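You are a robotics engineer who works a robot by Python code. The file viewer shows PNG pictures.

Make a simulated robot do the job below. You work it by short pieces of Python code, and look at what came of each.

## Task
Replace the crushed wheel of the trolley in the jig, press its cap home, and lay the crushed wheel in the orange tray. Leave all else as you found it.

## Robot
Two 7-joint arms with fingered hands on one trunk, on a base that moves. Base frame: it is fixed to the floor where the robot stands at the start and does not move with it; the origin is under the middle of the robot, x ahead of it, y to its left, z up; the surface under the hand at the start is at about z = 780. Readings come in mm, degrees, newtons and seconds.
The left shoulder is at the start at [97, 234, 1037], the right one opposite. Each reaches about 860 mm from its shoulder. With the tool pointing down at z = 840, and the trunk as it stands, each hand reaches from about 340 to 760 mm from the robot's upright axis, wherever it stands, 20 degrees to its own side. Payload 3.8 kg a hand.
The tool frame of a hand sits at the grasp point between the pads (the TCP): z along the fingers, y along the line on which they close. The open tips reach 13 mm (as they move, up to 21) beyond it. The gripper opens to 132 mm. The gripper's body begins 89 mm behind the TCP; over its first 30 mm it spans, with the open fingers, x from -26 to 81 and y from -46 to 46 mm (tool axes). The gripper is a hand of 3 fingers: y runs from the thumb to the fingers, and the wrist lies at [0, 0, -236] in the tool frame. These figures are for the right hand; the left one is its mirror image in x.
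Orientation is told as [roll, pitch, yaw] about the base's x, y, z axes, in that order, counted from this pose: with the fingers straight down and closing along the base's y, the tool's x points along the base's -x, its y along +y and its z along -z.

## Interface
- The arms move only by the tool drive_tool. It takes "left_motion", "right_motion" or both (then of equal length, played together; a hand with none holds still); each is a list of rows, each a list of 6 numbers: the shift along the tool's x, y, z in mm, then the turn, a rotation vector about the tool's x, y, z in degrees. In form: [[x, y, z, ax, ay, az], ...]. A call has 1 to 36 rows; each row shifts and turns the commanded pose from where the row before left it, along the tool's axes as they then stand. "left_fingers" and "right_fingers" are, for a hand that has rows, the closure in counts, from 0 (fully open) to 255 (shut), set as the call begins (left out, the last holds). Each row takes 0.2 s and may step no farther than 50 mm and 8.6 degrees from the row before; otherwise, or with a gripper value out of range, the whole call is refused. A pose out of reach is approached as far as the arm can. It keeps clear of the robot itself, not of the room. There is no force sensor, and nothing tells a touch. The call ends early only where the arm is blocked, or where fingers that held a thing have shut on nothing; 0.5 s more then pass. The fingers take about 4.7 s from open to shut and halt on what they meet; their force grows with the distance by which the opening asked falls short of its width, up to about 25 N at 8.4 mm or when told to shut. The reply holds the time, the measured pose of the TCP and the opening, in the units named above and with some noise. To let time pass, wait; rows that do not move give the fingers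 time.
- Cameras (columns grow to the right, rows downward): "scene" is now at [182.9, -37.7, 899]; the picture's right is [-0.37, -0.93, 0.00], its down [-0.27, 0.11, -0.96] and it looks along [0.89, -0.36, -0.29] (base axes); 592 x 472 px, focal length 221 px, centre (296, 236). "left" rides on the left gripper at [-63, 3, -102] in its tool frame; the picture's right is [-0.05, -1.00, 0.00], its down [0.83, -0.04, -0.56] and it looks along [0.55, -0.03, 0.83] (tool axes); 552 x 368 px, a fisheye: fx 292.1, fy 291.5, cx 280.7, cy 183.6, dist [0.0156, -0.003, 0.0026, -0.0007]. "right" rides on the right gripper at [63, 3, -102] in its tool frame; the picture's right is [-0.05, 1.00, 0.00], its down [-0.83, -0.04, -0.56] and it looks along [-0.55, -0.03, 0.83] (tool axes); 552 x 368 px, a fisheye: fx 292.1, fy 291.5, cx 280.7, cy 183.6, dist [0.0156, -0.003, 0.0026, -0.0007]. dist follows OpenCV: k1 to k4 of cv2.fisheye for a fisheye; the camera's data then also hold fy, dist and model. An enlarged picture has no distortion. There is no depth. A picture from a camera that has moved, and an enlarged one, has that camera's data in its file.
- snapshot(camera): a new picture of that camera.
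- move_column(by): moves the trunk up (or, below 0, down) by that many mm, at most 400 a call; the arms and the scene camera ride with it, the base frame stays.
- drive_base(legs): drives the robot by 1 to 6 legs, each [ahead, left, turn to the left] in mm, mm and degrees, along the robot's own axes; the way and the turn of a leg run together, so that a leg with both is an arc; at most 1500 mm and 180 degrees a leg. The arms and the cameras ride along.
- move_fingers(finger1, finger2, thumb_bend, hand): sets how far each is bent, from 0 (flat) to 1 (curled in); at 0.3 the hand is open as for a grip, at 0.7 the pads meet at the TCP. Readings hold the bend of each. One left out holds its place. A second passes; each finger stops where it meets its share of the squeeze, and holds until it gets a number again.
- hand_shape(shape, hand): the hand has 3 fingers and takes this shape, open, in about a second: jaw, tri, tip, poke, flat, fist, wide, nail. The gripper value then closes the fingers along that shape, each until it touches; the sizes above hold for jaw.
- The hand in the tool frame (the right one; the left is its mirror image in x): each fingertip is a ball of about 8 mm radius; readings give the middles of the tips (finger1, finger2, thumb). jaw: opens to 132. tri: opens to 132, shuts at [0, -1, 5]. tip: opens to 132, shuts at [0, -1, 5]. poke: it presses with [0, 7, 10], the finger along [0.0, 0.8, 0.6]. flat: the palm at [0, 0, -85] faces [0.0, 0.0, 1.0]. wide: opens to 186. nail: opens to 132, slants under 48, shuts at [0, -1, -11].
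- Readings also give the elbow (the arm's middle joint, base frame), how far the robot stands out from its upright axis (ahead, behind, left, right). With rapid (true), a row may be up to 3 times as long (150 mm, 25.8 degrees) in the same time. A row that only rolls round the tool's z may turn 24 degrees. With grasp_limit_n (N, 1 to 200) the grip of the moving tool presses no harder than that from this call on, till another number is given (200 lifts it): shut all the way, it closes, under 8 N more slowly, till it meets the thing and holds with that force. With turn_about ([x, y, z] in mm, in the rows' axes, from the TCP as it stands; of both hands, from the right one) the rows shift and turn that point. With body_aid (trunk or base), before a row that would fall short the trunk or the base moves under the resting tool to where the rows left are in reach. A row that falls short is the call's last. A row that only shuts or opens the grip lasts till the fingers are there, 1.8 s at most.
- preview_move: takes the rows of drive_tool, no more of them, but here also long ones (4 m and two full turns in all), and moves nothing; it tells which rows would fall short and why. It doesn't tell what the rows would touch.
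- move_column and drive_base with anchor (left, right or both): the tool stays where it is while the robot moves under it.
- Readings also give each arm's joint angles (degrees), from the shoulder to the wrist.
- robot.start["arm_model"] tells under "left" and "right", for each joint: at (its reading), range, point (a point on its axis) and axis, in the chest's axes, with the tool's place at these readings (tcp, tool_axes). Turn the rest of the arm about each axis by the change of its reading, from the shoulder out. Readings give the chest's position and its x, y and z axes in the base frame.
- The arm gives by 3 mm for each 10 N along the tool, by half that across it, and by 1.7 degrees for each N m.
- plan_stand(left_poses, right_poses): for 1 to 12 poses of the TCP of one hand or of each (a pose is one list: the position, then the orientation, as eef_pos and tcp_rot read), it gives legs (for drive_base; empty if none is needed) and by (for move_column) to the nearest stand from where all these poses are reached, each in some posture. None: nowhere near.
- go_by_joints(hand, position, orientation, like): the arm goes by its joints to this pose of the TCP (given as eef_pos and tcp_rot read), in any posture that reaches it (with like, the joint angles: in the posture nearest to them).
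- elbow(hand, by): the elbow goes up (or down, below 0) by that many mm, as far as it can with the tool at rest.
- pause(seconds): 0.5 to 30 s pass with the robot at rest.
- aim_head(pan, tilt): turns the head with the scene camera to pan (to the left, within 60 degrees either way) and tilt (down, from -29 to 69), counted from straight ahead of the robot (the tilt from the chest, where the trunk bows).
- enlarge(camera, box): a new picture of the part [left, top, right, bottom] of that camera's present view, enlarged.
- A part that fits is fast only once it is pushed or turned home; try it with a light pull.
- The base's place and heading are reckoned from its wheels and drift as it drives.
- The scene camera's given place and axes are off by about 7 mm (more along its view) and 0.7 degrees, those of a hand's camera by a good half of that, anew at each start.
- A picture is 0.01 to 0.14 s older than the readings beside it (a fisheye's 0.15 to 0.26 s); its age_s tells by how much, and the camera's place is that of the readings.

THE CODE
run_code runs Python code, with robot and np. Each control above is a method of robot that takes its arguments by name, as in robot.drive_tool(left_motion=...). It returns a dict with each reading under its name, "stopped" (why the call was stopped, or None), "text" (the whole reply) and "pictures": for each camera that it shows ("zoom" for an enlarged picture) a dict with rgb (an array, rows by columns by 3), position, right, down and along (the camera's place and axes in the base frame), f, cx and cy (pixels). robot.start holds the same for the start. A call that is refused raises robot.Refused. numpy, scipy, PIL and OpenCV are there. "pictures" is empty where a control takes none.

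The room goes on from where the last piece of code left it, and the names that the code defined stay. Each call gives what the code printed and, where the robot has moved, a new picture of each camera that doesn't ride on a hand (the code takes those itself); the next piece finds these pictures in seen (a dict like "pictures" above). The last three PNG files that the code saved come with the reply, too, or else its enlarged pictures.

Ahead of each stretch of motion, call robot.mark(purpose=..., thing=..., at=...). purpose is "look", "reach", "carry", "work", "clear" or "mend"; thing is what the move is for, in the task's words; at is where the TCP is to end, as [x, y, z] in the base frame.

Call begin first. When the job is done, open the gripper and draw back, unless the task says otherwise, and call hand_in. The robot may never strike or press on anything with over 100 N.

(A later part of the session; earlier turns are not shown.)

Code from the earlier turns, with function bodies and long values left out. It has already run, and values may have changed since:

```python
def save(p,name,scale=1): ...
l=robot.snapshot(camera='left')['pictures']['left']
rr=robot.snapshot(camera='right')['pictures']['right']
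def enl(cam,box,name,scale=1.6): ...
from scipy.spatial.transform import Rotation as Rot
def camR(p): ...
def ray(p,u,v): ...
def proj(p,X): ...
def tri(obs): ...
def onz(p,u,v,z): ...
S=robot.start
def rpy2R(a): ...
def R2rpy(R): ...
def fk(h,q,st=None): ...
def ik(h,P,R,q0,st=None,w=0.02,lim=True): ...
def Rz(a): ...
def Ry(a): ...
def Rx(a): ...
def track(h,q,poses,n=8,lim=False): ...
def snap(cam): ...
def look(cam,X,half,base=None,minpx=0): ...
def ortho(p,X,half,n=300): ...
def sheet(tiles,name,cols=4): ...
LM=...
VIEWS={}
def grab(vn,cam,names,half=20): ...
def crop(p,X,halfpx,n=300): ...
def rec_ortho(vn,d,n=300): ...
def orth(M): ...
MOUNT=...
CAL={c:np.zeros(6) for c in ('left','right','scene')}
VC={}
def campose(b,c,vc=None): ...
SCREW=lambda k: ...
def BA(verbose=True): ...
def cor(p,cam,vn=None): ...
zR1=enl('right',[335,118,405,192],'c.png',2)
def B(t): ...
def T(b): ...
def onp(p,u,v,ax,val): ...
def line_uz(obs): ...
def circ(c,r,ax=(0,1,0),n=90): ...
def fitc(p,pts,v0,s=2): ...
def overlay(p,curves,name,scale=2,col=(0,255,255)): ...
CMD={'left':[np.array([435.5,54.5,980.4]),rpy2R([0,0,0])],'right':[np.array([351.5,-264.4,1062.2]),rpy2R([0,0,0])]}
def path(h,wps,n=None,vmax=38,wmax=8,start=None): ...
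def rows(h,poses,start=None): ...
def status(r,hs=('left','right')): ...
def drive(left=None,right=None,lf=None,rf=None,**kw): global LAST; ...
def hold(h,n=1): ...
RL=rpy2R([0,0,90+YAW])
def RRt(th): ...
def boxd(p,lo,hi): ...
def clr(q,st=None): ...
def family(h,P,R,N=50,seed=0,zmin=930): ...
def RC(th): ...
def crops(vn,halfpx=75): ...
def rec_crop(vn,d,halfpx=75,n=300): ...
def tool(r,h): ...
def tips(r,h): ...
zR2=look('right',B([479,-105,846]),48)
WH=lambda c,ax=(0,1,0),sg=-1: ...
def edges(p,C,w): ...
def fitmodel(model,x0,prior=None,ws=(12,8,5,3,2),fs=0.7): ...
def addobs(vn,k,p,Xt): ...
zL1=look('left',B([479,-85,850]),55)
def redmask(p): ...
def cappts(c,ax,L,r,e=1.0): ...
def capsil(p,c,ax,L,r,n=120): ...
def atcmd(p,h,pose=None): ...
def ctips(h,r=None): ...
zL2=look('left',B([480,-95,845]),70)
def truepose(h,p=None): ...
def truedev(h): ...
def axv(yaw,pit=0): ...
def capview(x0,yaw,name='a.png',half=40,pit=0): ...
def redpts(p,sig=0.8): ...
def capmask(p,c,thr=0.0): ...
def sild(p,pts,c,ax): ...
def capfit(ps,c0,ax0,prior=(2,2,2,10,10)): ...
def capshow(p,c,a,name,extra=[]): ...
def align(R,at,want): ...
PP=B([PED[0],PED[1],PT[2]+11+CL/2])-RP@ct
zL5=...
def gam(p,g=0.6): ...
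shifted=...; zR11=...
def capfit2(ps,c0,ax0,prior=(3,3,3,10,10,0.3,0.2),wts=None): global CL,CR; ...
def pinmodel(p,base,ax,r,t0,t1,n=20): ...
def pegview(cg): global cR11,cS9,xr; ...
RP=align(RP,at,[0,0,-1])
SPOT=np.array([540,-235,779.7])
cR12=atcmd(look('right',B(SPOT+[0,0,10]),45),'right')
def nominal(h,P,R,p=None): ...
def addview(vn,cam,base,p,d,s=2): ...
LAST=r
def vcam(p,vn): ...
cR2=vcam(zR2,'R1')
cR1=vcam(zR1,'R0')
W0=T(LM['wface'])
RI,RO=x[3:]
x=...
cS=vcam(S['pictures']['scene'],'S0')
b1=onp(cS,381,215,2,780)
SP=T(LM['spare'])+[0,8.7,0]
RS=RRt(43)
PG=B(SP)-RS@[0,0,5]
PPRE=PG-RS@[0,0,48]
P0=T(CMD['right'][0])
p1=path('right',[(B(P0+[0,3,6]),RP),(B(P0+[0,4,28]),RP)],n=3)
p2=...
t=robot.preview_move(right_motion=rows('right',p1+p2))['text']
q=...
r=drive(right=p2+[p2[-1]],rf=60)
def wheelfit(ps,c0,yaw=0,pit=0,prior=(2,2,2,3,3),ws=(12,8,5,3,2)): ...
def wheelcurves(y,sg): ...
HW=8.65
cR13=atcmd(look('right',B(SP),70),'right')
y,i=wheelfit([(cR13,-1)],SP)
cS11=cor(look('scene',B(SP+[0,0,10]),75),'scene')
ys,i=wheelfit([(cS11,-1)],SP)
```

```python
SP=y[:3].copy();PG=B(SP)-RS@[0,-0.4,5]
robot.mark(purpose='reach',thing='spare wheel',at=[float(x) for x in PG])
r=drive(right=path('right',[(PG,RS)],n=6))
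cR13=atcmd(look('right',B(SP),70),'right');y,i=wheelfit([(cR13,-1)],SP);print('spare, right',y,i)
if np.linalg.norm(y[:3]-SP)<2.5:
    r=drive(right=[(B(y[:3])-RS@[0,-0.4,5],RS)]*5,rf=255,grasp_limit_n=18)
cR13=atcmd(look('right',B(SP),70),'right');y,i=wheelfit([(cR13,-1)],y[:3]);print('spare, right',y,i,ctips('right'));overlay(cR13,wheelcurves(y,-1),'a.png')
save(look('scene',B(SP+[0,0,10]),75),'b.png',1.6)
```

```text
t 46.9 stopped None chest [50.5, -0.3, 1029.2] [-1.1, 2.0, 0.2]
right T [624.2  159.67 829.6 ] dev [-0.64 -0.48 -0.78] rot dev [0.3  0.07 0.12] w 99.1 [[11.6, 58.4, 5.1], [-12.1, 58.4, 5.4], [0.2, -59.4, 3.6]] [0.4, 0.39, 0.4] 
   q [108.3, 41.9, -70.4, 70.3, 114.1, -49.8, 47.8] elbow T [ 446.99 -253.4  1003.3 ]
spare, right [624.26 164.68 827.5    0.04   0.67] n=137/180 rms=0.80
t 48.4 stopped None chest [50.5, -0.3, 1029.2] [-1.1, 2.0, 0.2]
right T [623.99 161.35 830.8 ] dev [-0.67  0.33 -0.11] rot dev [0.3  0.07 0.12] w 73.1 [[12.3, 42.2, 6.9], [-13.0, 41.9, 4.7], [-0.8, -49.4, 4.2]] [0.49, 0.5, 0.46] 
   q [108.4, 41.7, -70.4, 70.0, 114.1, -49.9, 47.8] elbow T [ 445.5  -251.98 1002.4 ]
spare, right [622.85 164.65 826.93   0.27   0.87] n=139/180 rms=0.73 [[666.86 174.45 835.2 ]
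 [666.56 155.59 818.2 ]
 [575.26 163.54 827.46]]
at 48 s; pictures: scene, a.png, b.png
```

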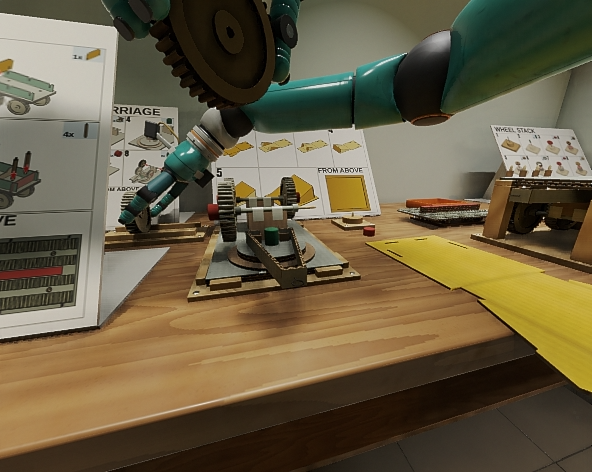

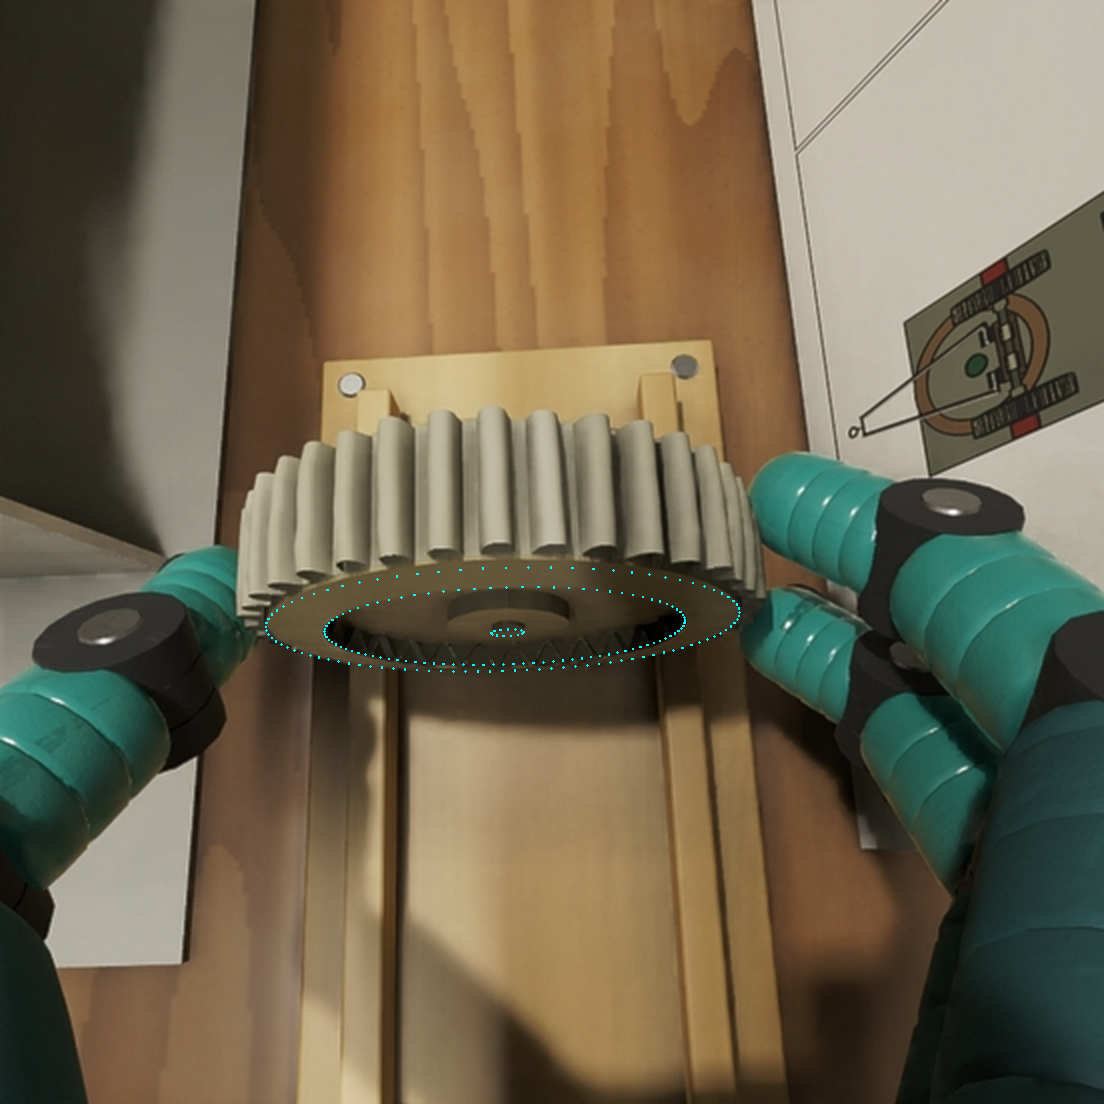

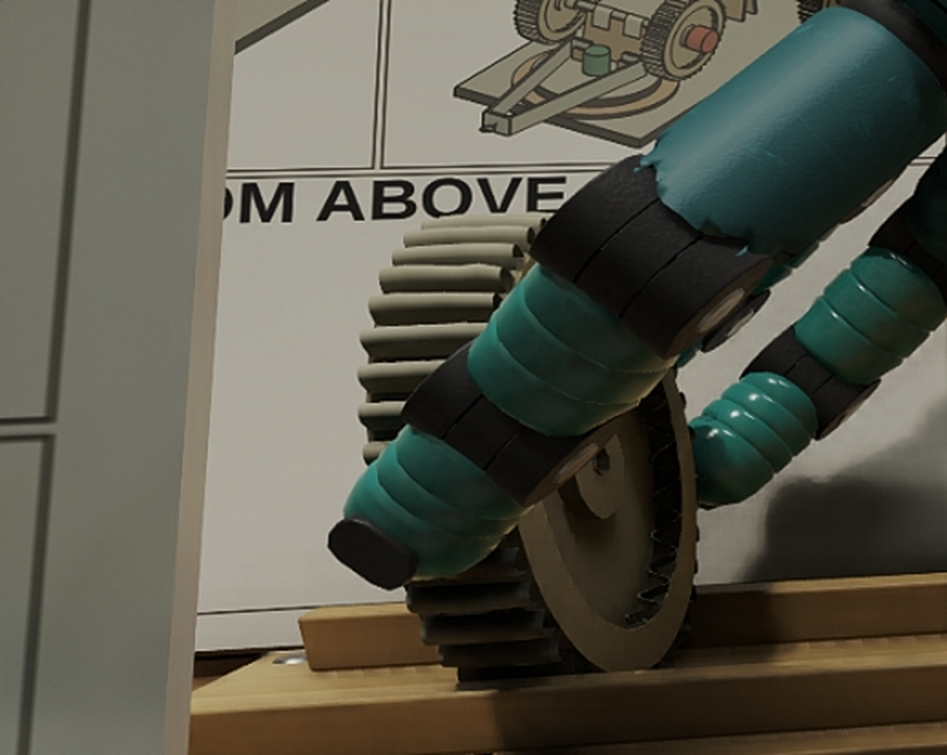

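```python
P,R=CMD['right'];wt=R.T@(B(y[:3])-P);print(wt)
def axlecurves(p,x,free=24,tube=True):
    """x = tip u,v,z, yaw, pitch"""
    a=axv(x[3],x[4]);C=[]
    if free>4:C+=pinmodel(p,x[:3],a,2.02,27.5-free,26,16)
    C+=pinmodel(p,x[:3],a,5.85,29.5,34,6)
    if tube:C+=pinmodel(p,x[:3],a,3.45,38,48,10)
    return C
cSa=cor(look('scene',B([482,-100,848]),30),'scene');cLa=cor(look('left',B([482,-100,848]),30),'left')
AX=np.array([483,-116.5,848.3,1.5,0])
overlay(cSa,axlecurves(cSa,AX),'a.png');overlay(cLa,axlecurves(cLa,AX),'b.png')
RF=Rz(1.0)@RRt(43.5);PF=B([483.4,-116.5-8.65-14,848.3])-RF@wt
pr=path('right',[(P+B([0,-2,60]),RS),(B([618,105,975]),RS),(B([585,-110,975]),RS),(PF+B([8,-14,85]),RF),(PF,RF)],vmax=34)
for p,_ in pr[::2]: print(T(p).round(0),end=' ')
t=robot.preview_move(right_motion=rows('right',pr))['text'];print(t)
if t.startswith('every row'):
    robot.mark(purpose='carry',thing='spare wheel',at=[float(x) for x in PF])
    r=drive(right=pr+[pr[-1]]);print(clr(r['right_joint angles'],r))
    cR14=atcmd(look('right',B([483,-120,850]),58),'right');y,i=wheelfit([(cR14,-1)],T(PF+RF@wt),1.3,0.3);print(y,i)
    overlay(cR14,wheelcurves(y,-1)+axlecurves(cR14,AX),'c.png')
```

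```text
[-0.44 -1.81  5.37]
[625. 161. 838.] [624. 153. 887.] [620. 124. 943.] [612.  66. 969.] [602.   2. 975.] [589. -60. 973.] [ 560. -117.  964.] [ 512. -145.  935.] [ 489. -146.  879.] [ 485. -143.  852.] every row is in reach
right fingertips at the last pose, as now bent (base frame): [[506.0, -195.0, 857.0], [504.0, -213.0, 840.0], [414.0, -195.0, 850.0]]
t 52.7 stopped None chest [50.5, -0.3, 1029.0] [-1.1, 2.0, 0.2]
right T [ 485.75 -141.92  854.9 ] dev [0.47 0.79 2.58] rot dev [-0.11  0.34  0.11] w 70.6 [[12.9, 41.1, 5.2], [-12.2, 41.0, 5.0], [-0.4, -47.3, 4.1]] [0.5, 0.5, 0.48] 
   q [83.9, 99.9, -59.6, 116.5, 137.3, -49.1, 26.2] elbow T [ 270.91 -508.72 1074.8 ]
(172, 158, 200)
[ 484.02 -139.4   848.9     0.89   -0.08] n=135/180 rms=0.76
at 53 s; pictures: scene, a.png, b.png, c.png
```

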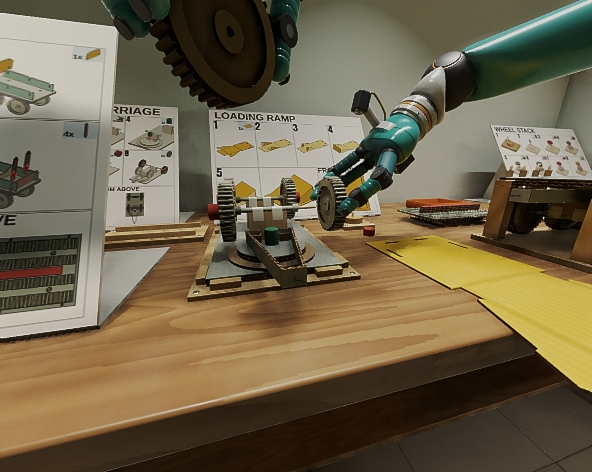

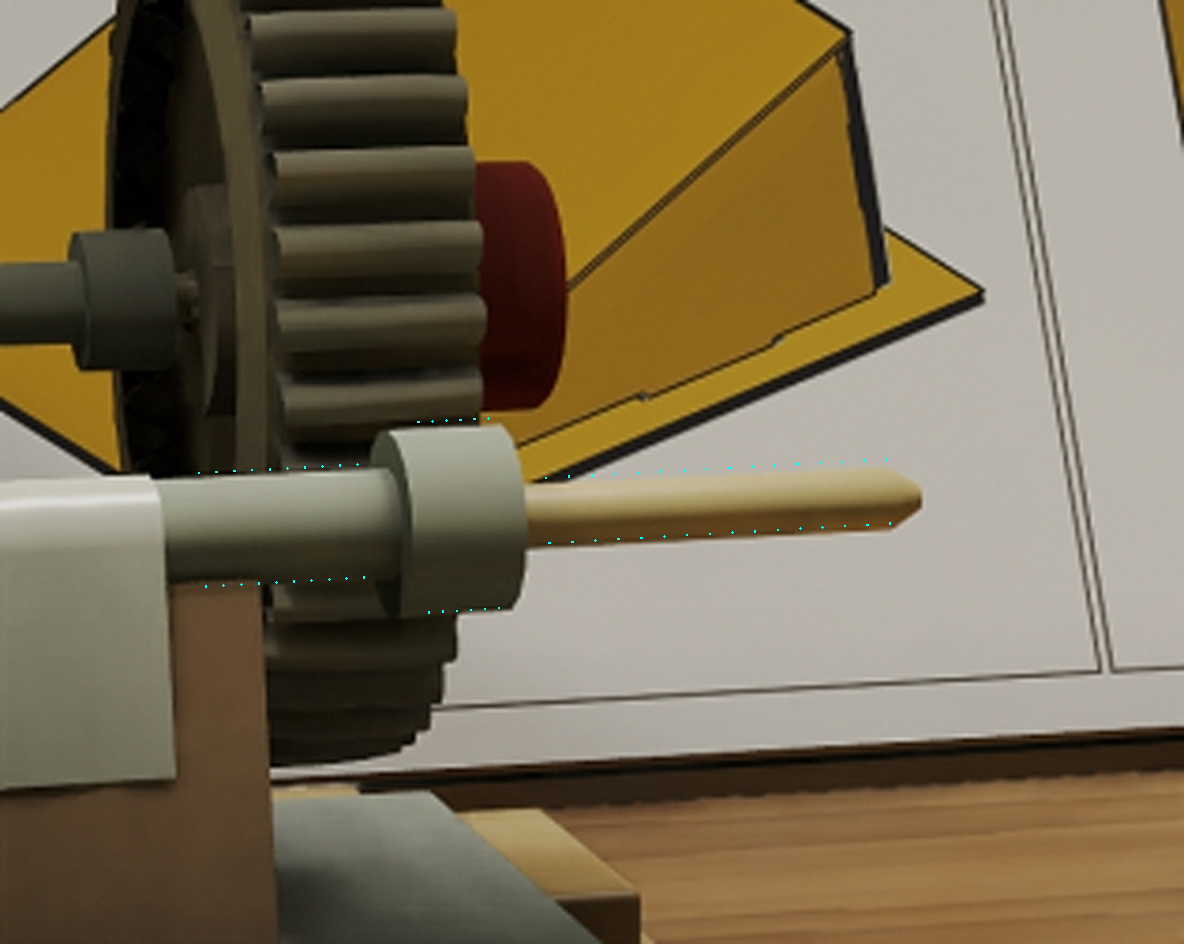

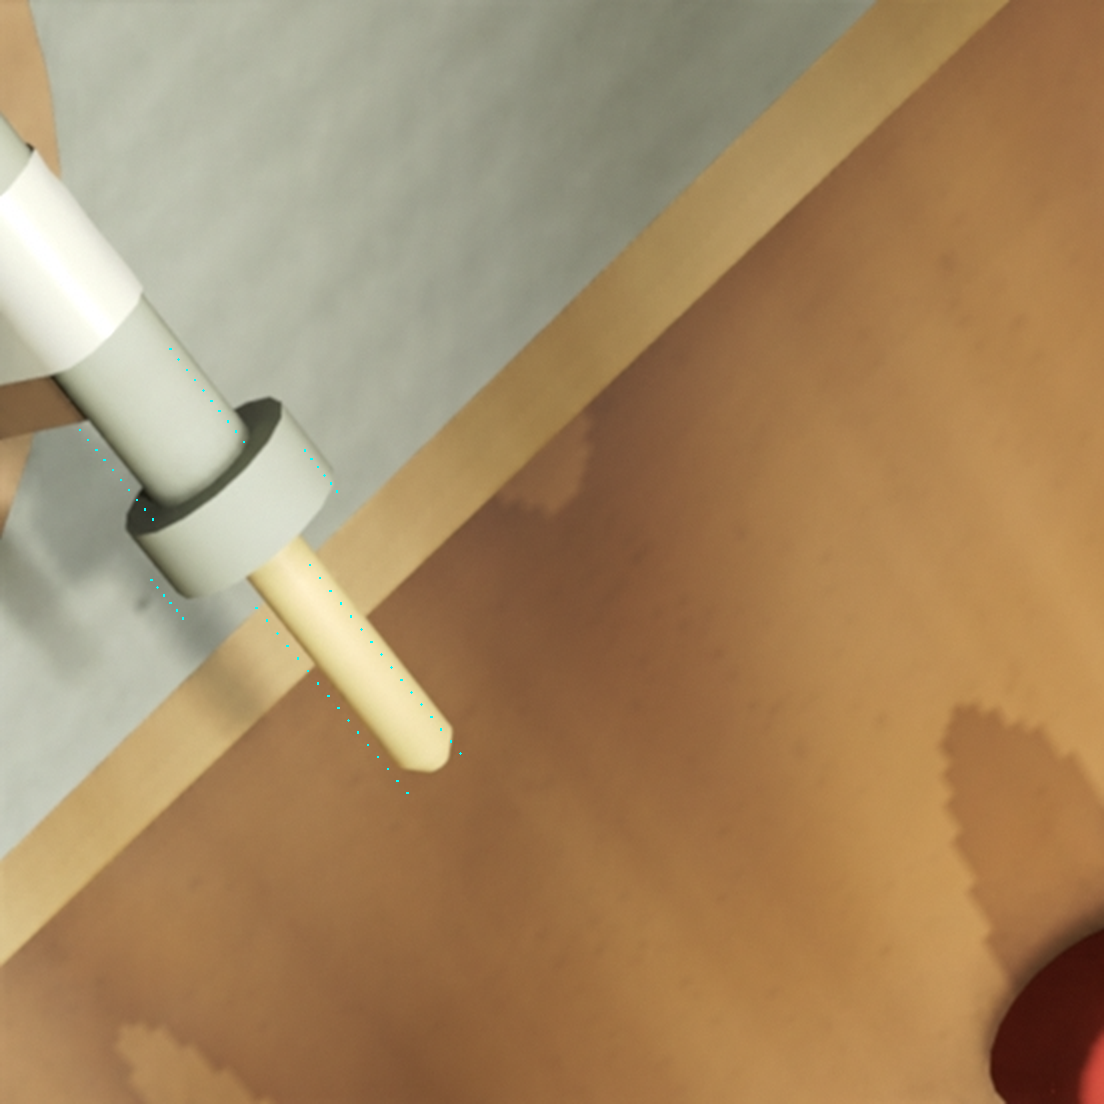

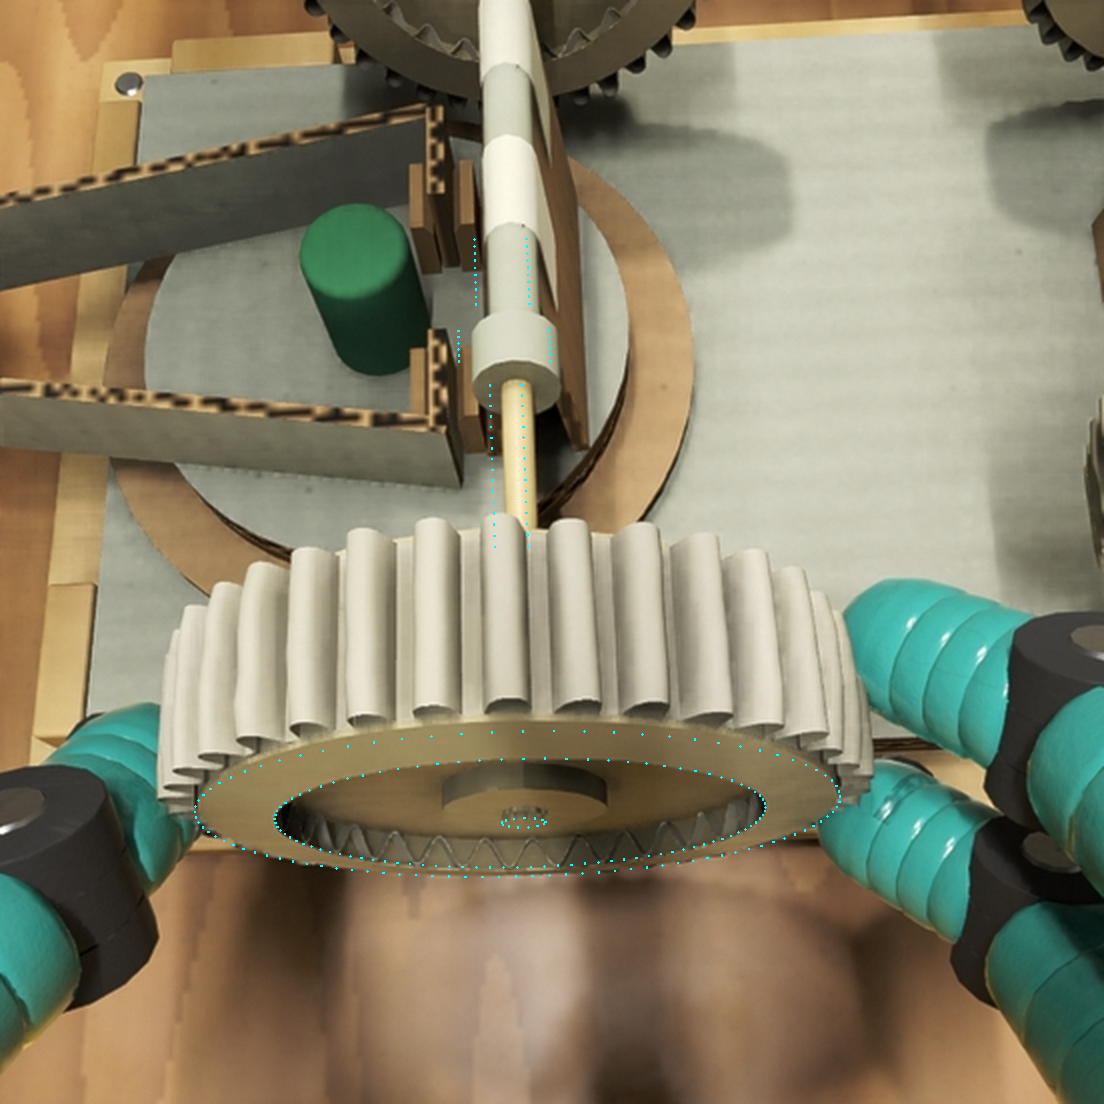

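```python
def axlecurves(p,x,free=(3,26)):
    a=axv(x[3],x[4]);C=[]
    if free:C+=pinmodel(p,x[:3],a,1.95,free[0],free[1],16)
    C+=pinmodel(p,x[:3],a,5.65,29,33,6)+pinmodel(p,x[:3],a,3.2,38,48,10)+pinmodel(p,x[:3],a,3.2,66,73,8)
    return C
def facecurves(y,sg):
    a=axv(y[3],y[4]);return [circ(y[:3]+sg*HW*a,RI,a),circ(y[:3]+sg*HW*a,RO,a),circ(y[:3]+sg*(HW-0.8)*a,9.3,a,40),circ(y[:3]+sg*(HW-0.8)*a,2.45,a,16)]
DS=np.zeros(3);DL=np.zeros(3)
def jointfit(y,AX,ws=(10,7,5,3,2),freeR=(10,26),free=(3,26)):
    global DS,DL,pS,pL,pR
    m=B([483,(y[1]-75)/2,849]);pR=atcmd(look('right',m,58),'right');pS=cor(look('scene',m,44),'scene');pL=atcmd(look('left',m,48),'left')
    def model(x):
        s=shifted(pS,x[10:13]);l_=shifted(pL,x[13:16])
        return [(s,C) for C in facecurves(x[:5],1)+axlecurves(s,x[5:10],free)]+[(l_,C) for C in facecurves(x[:5],1)+axlecurves(l_,x[5:10],free)]+[(pR,C) for C in facecurves(x[:5],-1)[:3]+axlecurves(pR,x[5:10],freeR)]
    x,i=fitmodel(model,np.r_[y,AX,DS,DL],prior=[2,2,2,3,3,2,0.2,2,2,0.5,1.5,1.5,1.5,1.5,1.5,1.5],ws=ws);DS,DL=x[10:13],x[13:16]
    y,AX=x[:5],x[5:10];a=axv(AX[3],AX[4]);print(i,'wheel',y,'axle',AX,'cams',DS,DL)
    for sg in (1,-1):
        d=y[:3]+sg*(HW-0.8)*axv(y[3],y[4])-AX[:3];print(' face',sg,'along',(d@a).round(2),'off',d-(d@a)*a)
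    M=model(x)
    for p0,n in ((pS,'a.png'),(pL,'b.png'),(pR,'c.png')):
        L=[(p,C) for p,C in M if p['rgb'] is p0['rgb']];overlay(L[0][0],[C for p,C in L]+[AX[:3]-a*np.arange(0,20,1.5)[:,None]],n)
    return y,AX
AX=np.array([484.4,-116.3,848,1.5,0]);DS=np.array([1.0,0,0]);DL=np.array([0.5,-1,0])
y,AX=jointfit(y,AX,ws=(16,12,8,5,3,2))
```

```text
n=677/932 rms=0.88 wheel [ 484.05 -139.37  848.8     0.94   -0.13] axle [ 484.2  -116.3   845.83    1.46    0.56] cams [ 2.96 -3.24 -2.36] [ 1.27 -3.52 -2.58]
 face 1 along -15.18 off [-0.66 -0.05  3.11]
 face -1 along -30.88 off [-0.8  -0.05  3.3 ]
at 53 s; pictures: a.png, b.png, c.png
```

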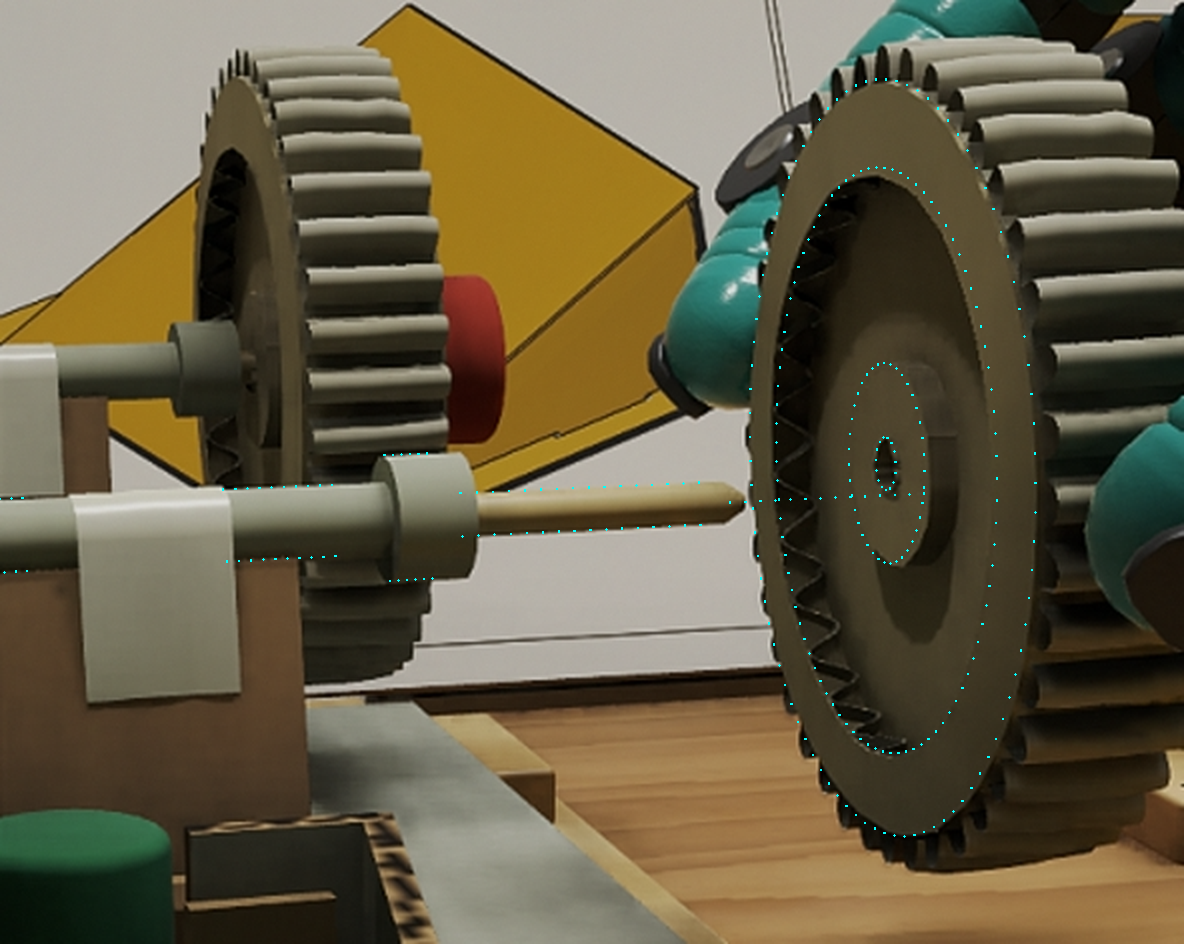

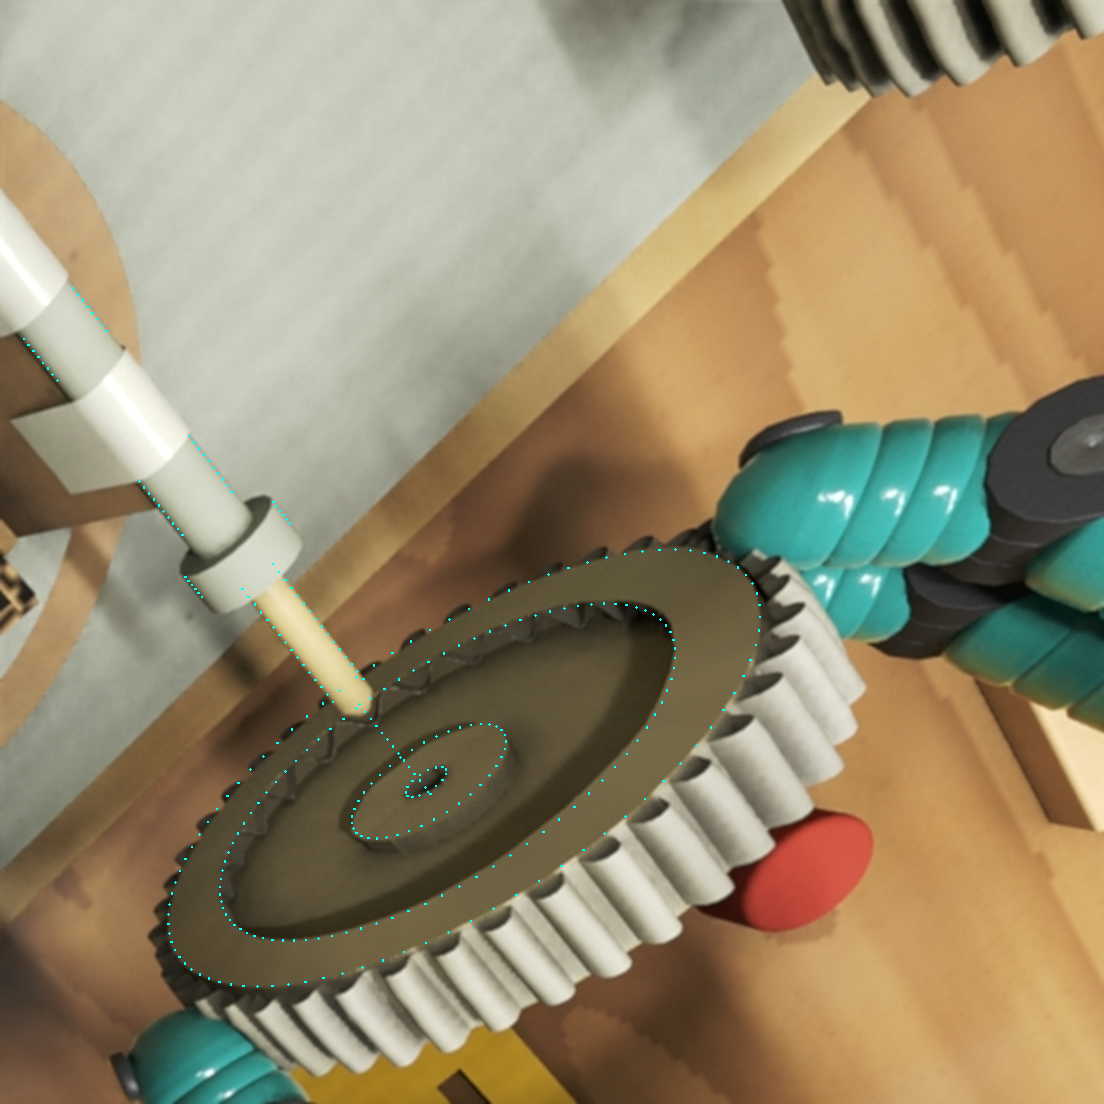

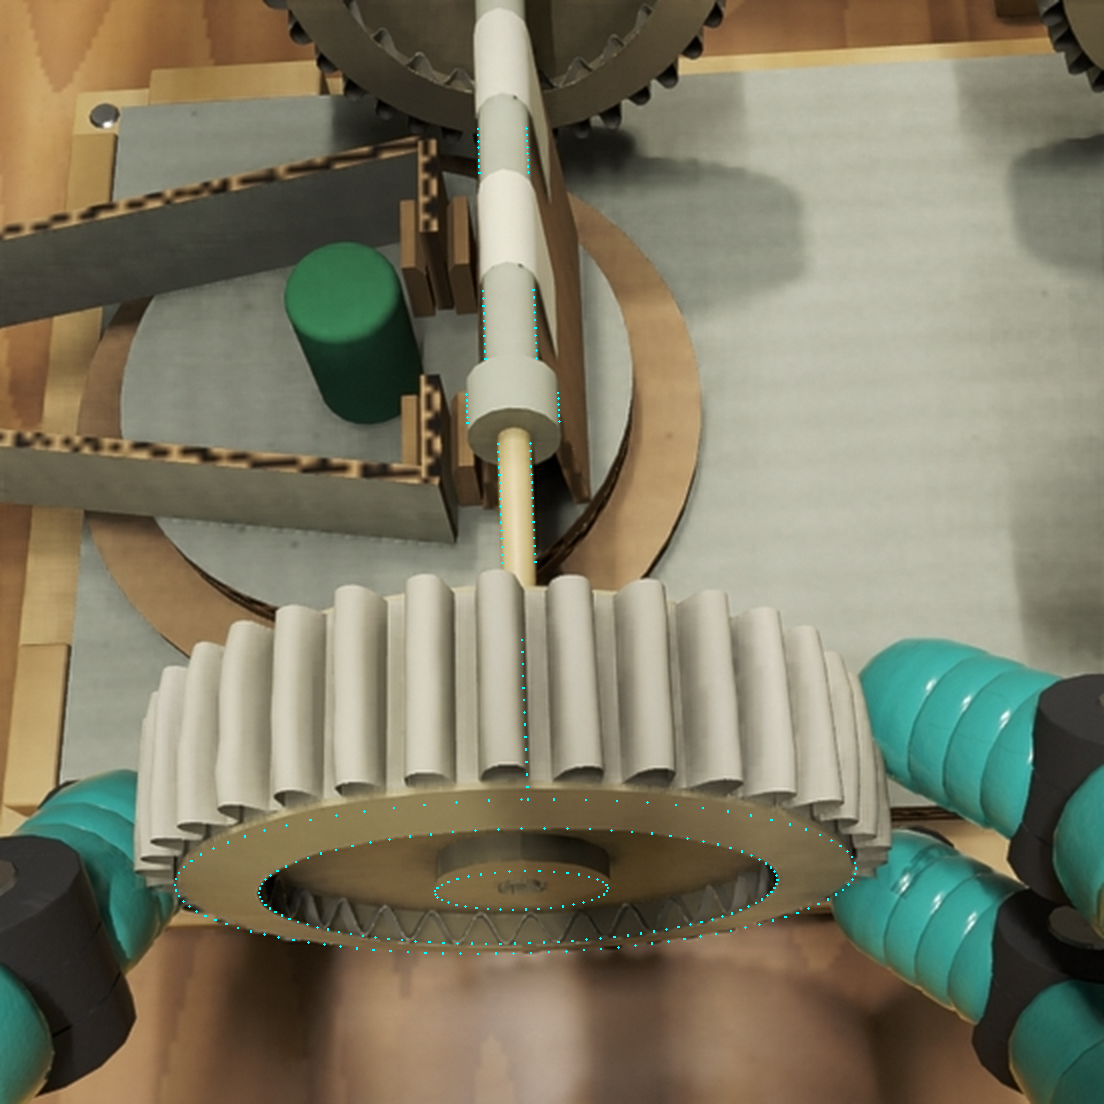

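```python
def nudge(h,d,rot=(0,0,0),about=None,n=4,via=None):
    P,R=CMD[h];dR=Rot.from_rotvec(np.radians(B(rot))).as_matrix();c=P if about is None else B(about)
    P2=c+dR@(P-c)
    w=([(P2+B(via),dR@R)] if via is not None else [])+[(P2+B(d),dR@R)]
    return path(h,w,n=n)
a=axv(1.46,0.3);d=12.5*a+[0.5,0,-2.4]
robot.mark(purpose='carry',thing='spare wheel onto the axle',at=[float(x) for x in CMD['right'][0]+B(41*a+[0.5,0,-2.4])])
r=drive(right=nudge('right',d,(0.6,0,0.5),y[:3],n=5,via=6*a+[0.5,0,-2.4]))
y=y+np.r_[d,0.5,0.6]
dv=T(np.array(r['right_eef_pos'])-CMD['right'][0])
y,AX=jointfit(y,AX,ws=(16,12,8,5,3,2),freeR=(20,26))
zz=look('scene',B(AX[:3]-DS),14);save(gam(zz,0.7),'a.png',1.6)
zz=look('left',B(AX[:3]-DL),14);save(gam(zz,0.7),'b.png',1.6)
```

```text
t 53.9 stopped None chest [50.5, -0.3, 1029.0] [-1.1, 2.0, 0.2]
right T [ 486.31 -130.66  851.5 ] dev [ 0.83 -0.41  1.55] rot dev [-0.2   0.14  0.1 ] w 70.6 [[12.9, 41.1, 5.2], [-12.2, 41.0, 5.0], [-0.4, -47.3, 4.1]] [0.5, 0.5, 0.48] 
   q [84.2, 98.1, -59.6, 116.6, 135.9, -48.3, 27.5] elbow T [ 277.91 -508.32 1071.3 ]
n=685/932 rms=0.87 wheel [ 484.19 -126.65  846.91    1.78   -0.29] axle [ 483.07 -116.3   846.92    1.4     0.48] cams [ 1.51 -1.5  -1.26] [ 0.3  -2.46 -2.03]
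 face 1 along -2.52 off [ 0.81  0.02 -0.02]
 face -1 along -18.22 off [0.92 0.02 0.19]
at 54 s; pictures: scene, c.png, a.png, b.png
```

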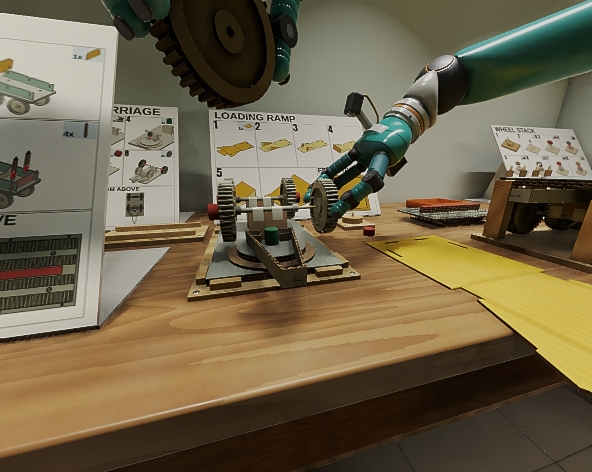

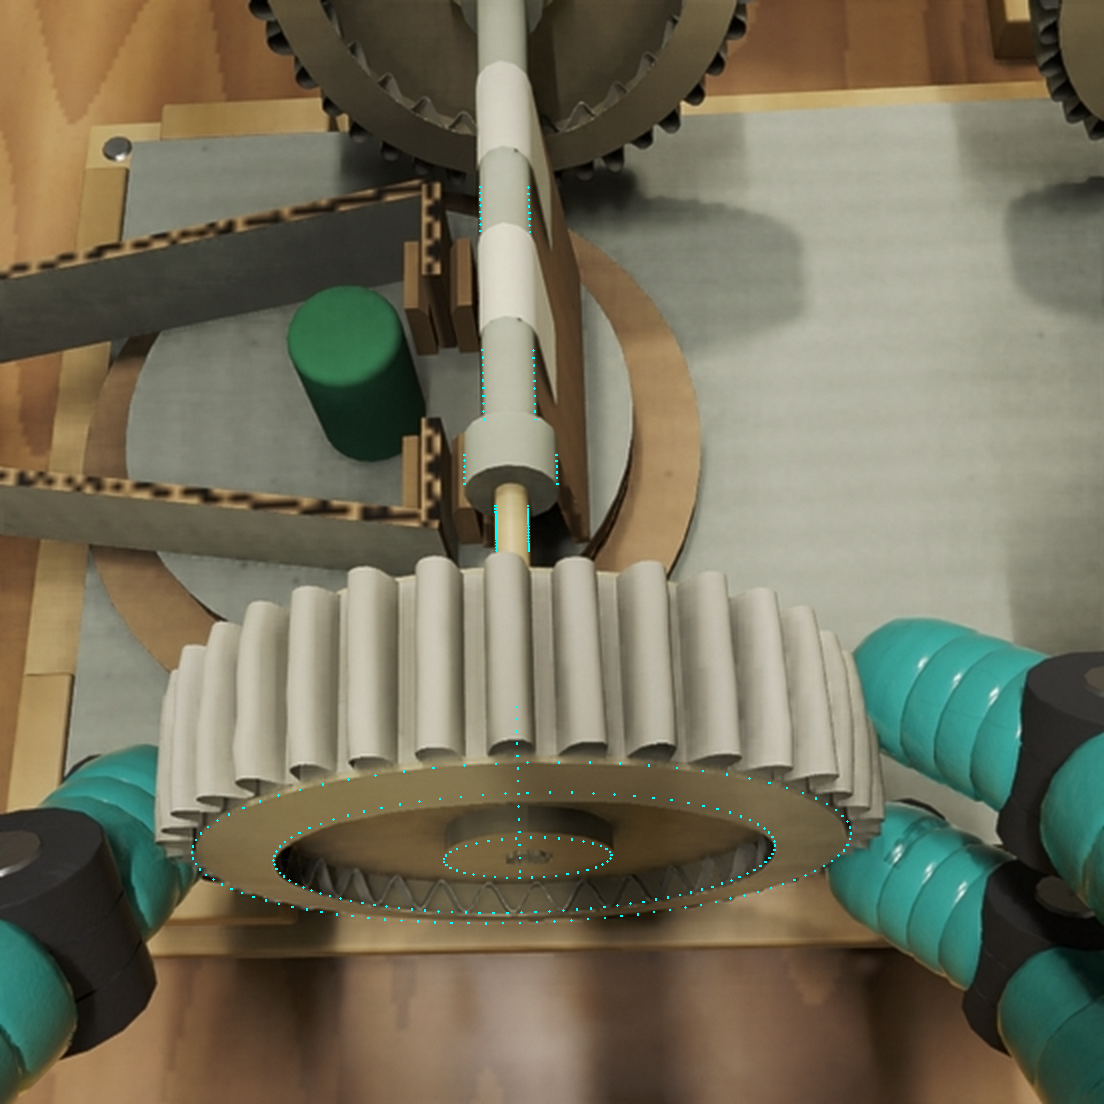

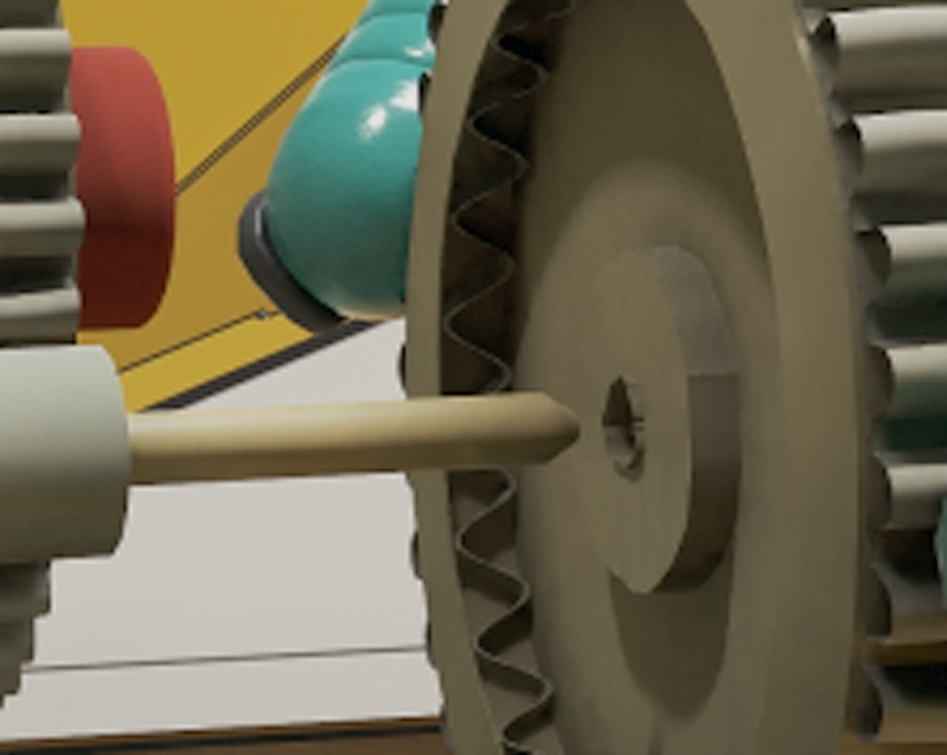

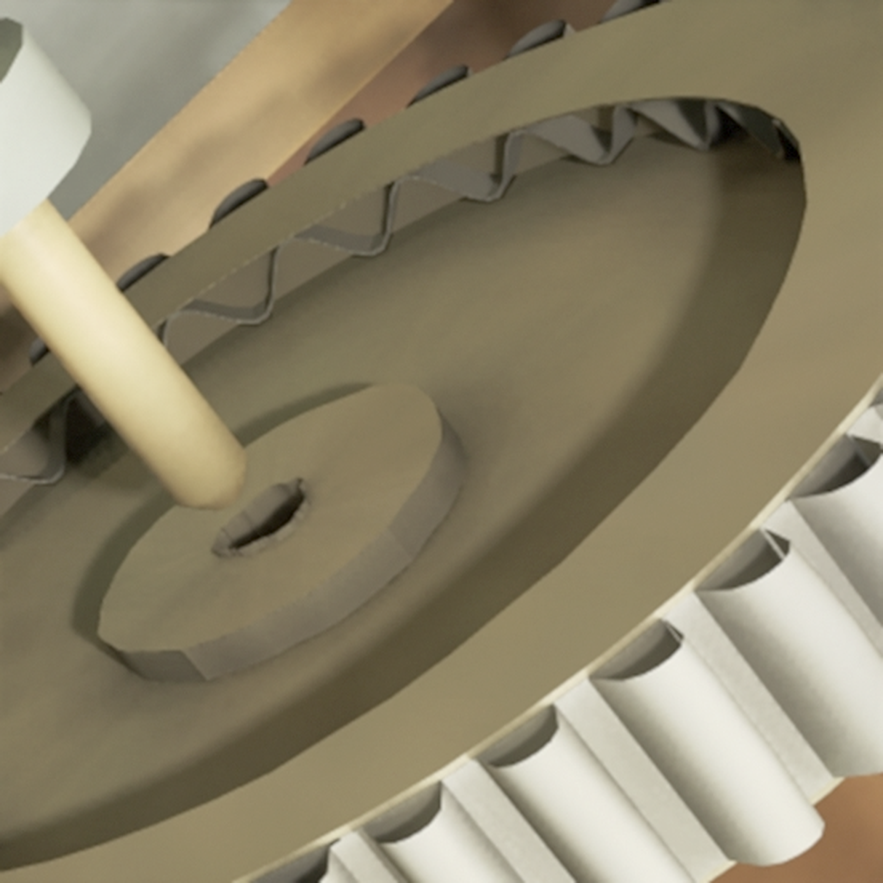

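```python
P0=T(CMD['right'][0]);Rn=CMD['right'][1];a=axv(1.4,0.2)
r=drive(right=[(B(P0+[-0.8,0,-0.1]+s*a),Rn) for s in (0.3,1.2,2.6,4.2,6,8,10)])
y=y+np.r_[10*a+[-0.8,0,-0.1],0,0]
y,AX=jointfit(y,AX,ws=(16,12,8,5,3,2),freeR=None,free=(12,26))
zz=look('scene',B(AX[:3]-DS+[0,10,0]),30);save(gam(zz,0.7),'a.png',1.6)
```

```text
t 55.7 stopped None chest [50.4, -0.3, 1029.5] [-1.1, 2.0, 0.2]
right T [ 483.56 -118.71  851.4 ] dev [-0.88  1.54  1.52] rot dev [-0.2   0.14  0.1 ] w 70.6 [[12.9, 41.1, 5.2], [-12.2, 41.0, 5.0], [-0.4, -47.3, 4.1]] [0.5, 0.5, 0.48] 
   q [86.8, 97.2, -62.2, 117.7, 134.6, -46.9, 29.5] elbow T [ 282.37 -500.69 1072.2 ]
n=667/900 rms=0.90 wheel [ 483.21 -116.67  846.34    1.84   -0.53] axle [ 483.42 -116.3   846.72    1.4     0.56] cams [ 0.61 -0.8  -0.93] [ 1.25 -1.92 -2.46]
 face 1 along 7.48 off [-0.28 -0.   -0.53]
 face -1 along -8.22 off [-0.16 -0.   -0.23]
at 56 s; pictures: scene, b.png, c.png, a.png
```

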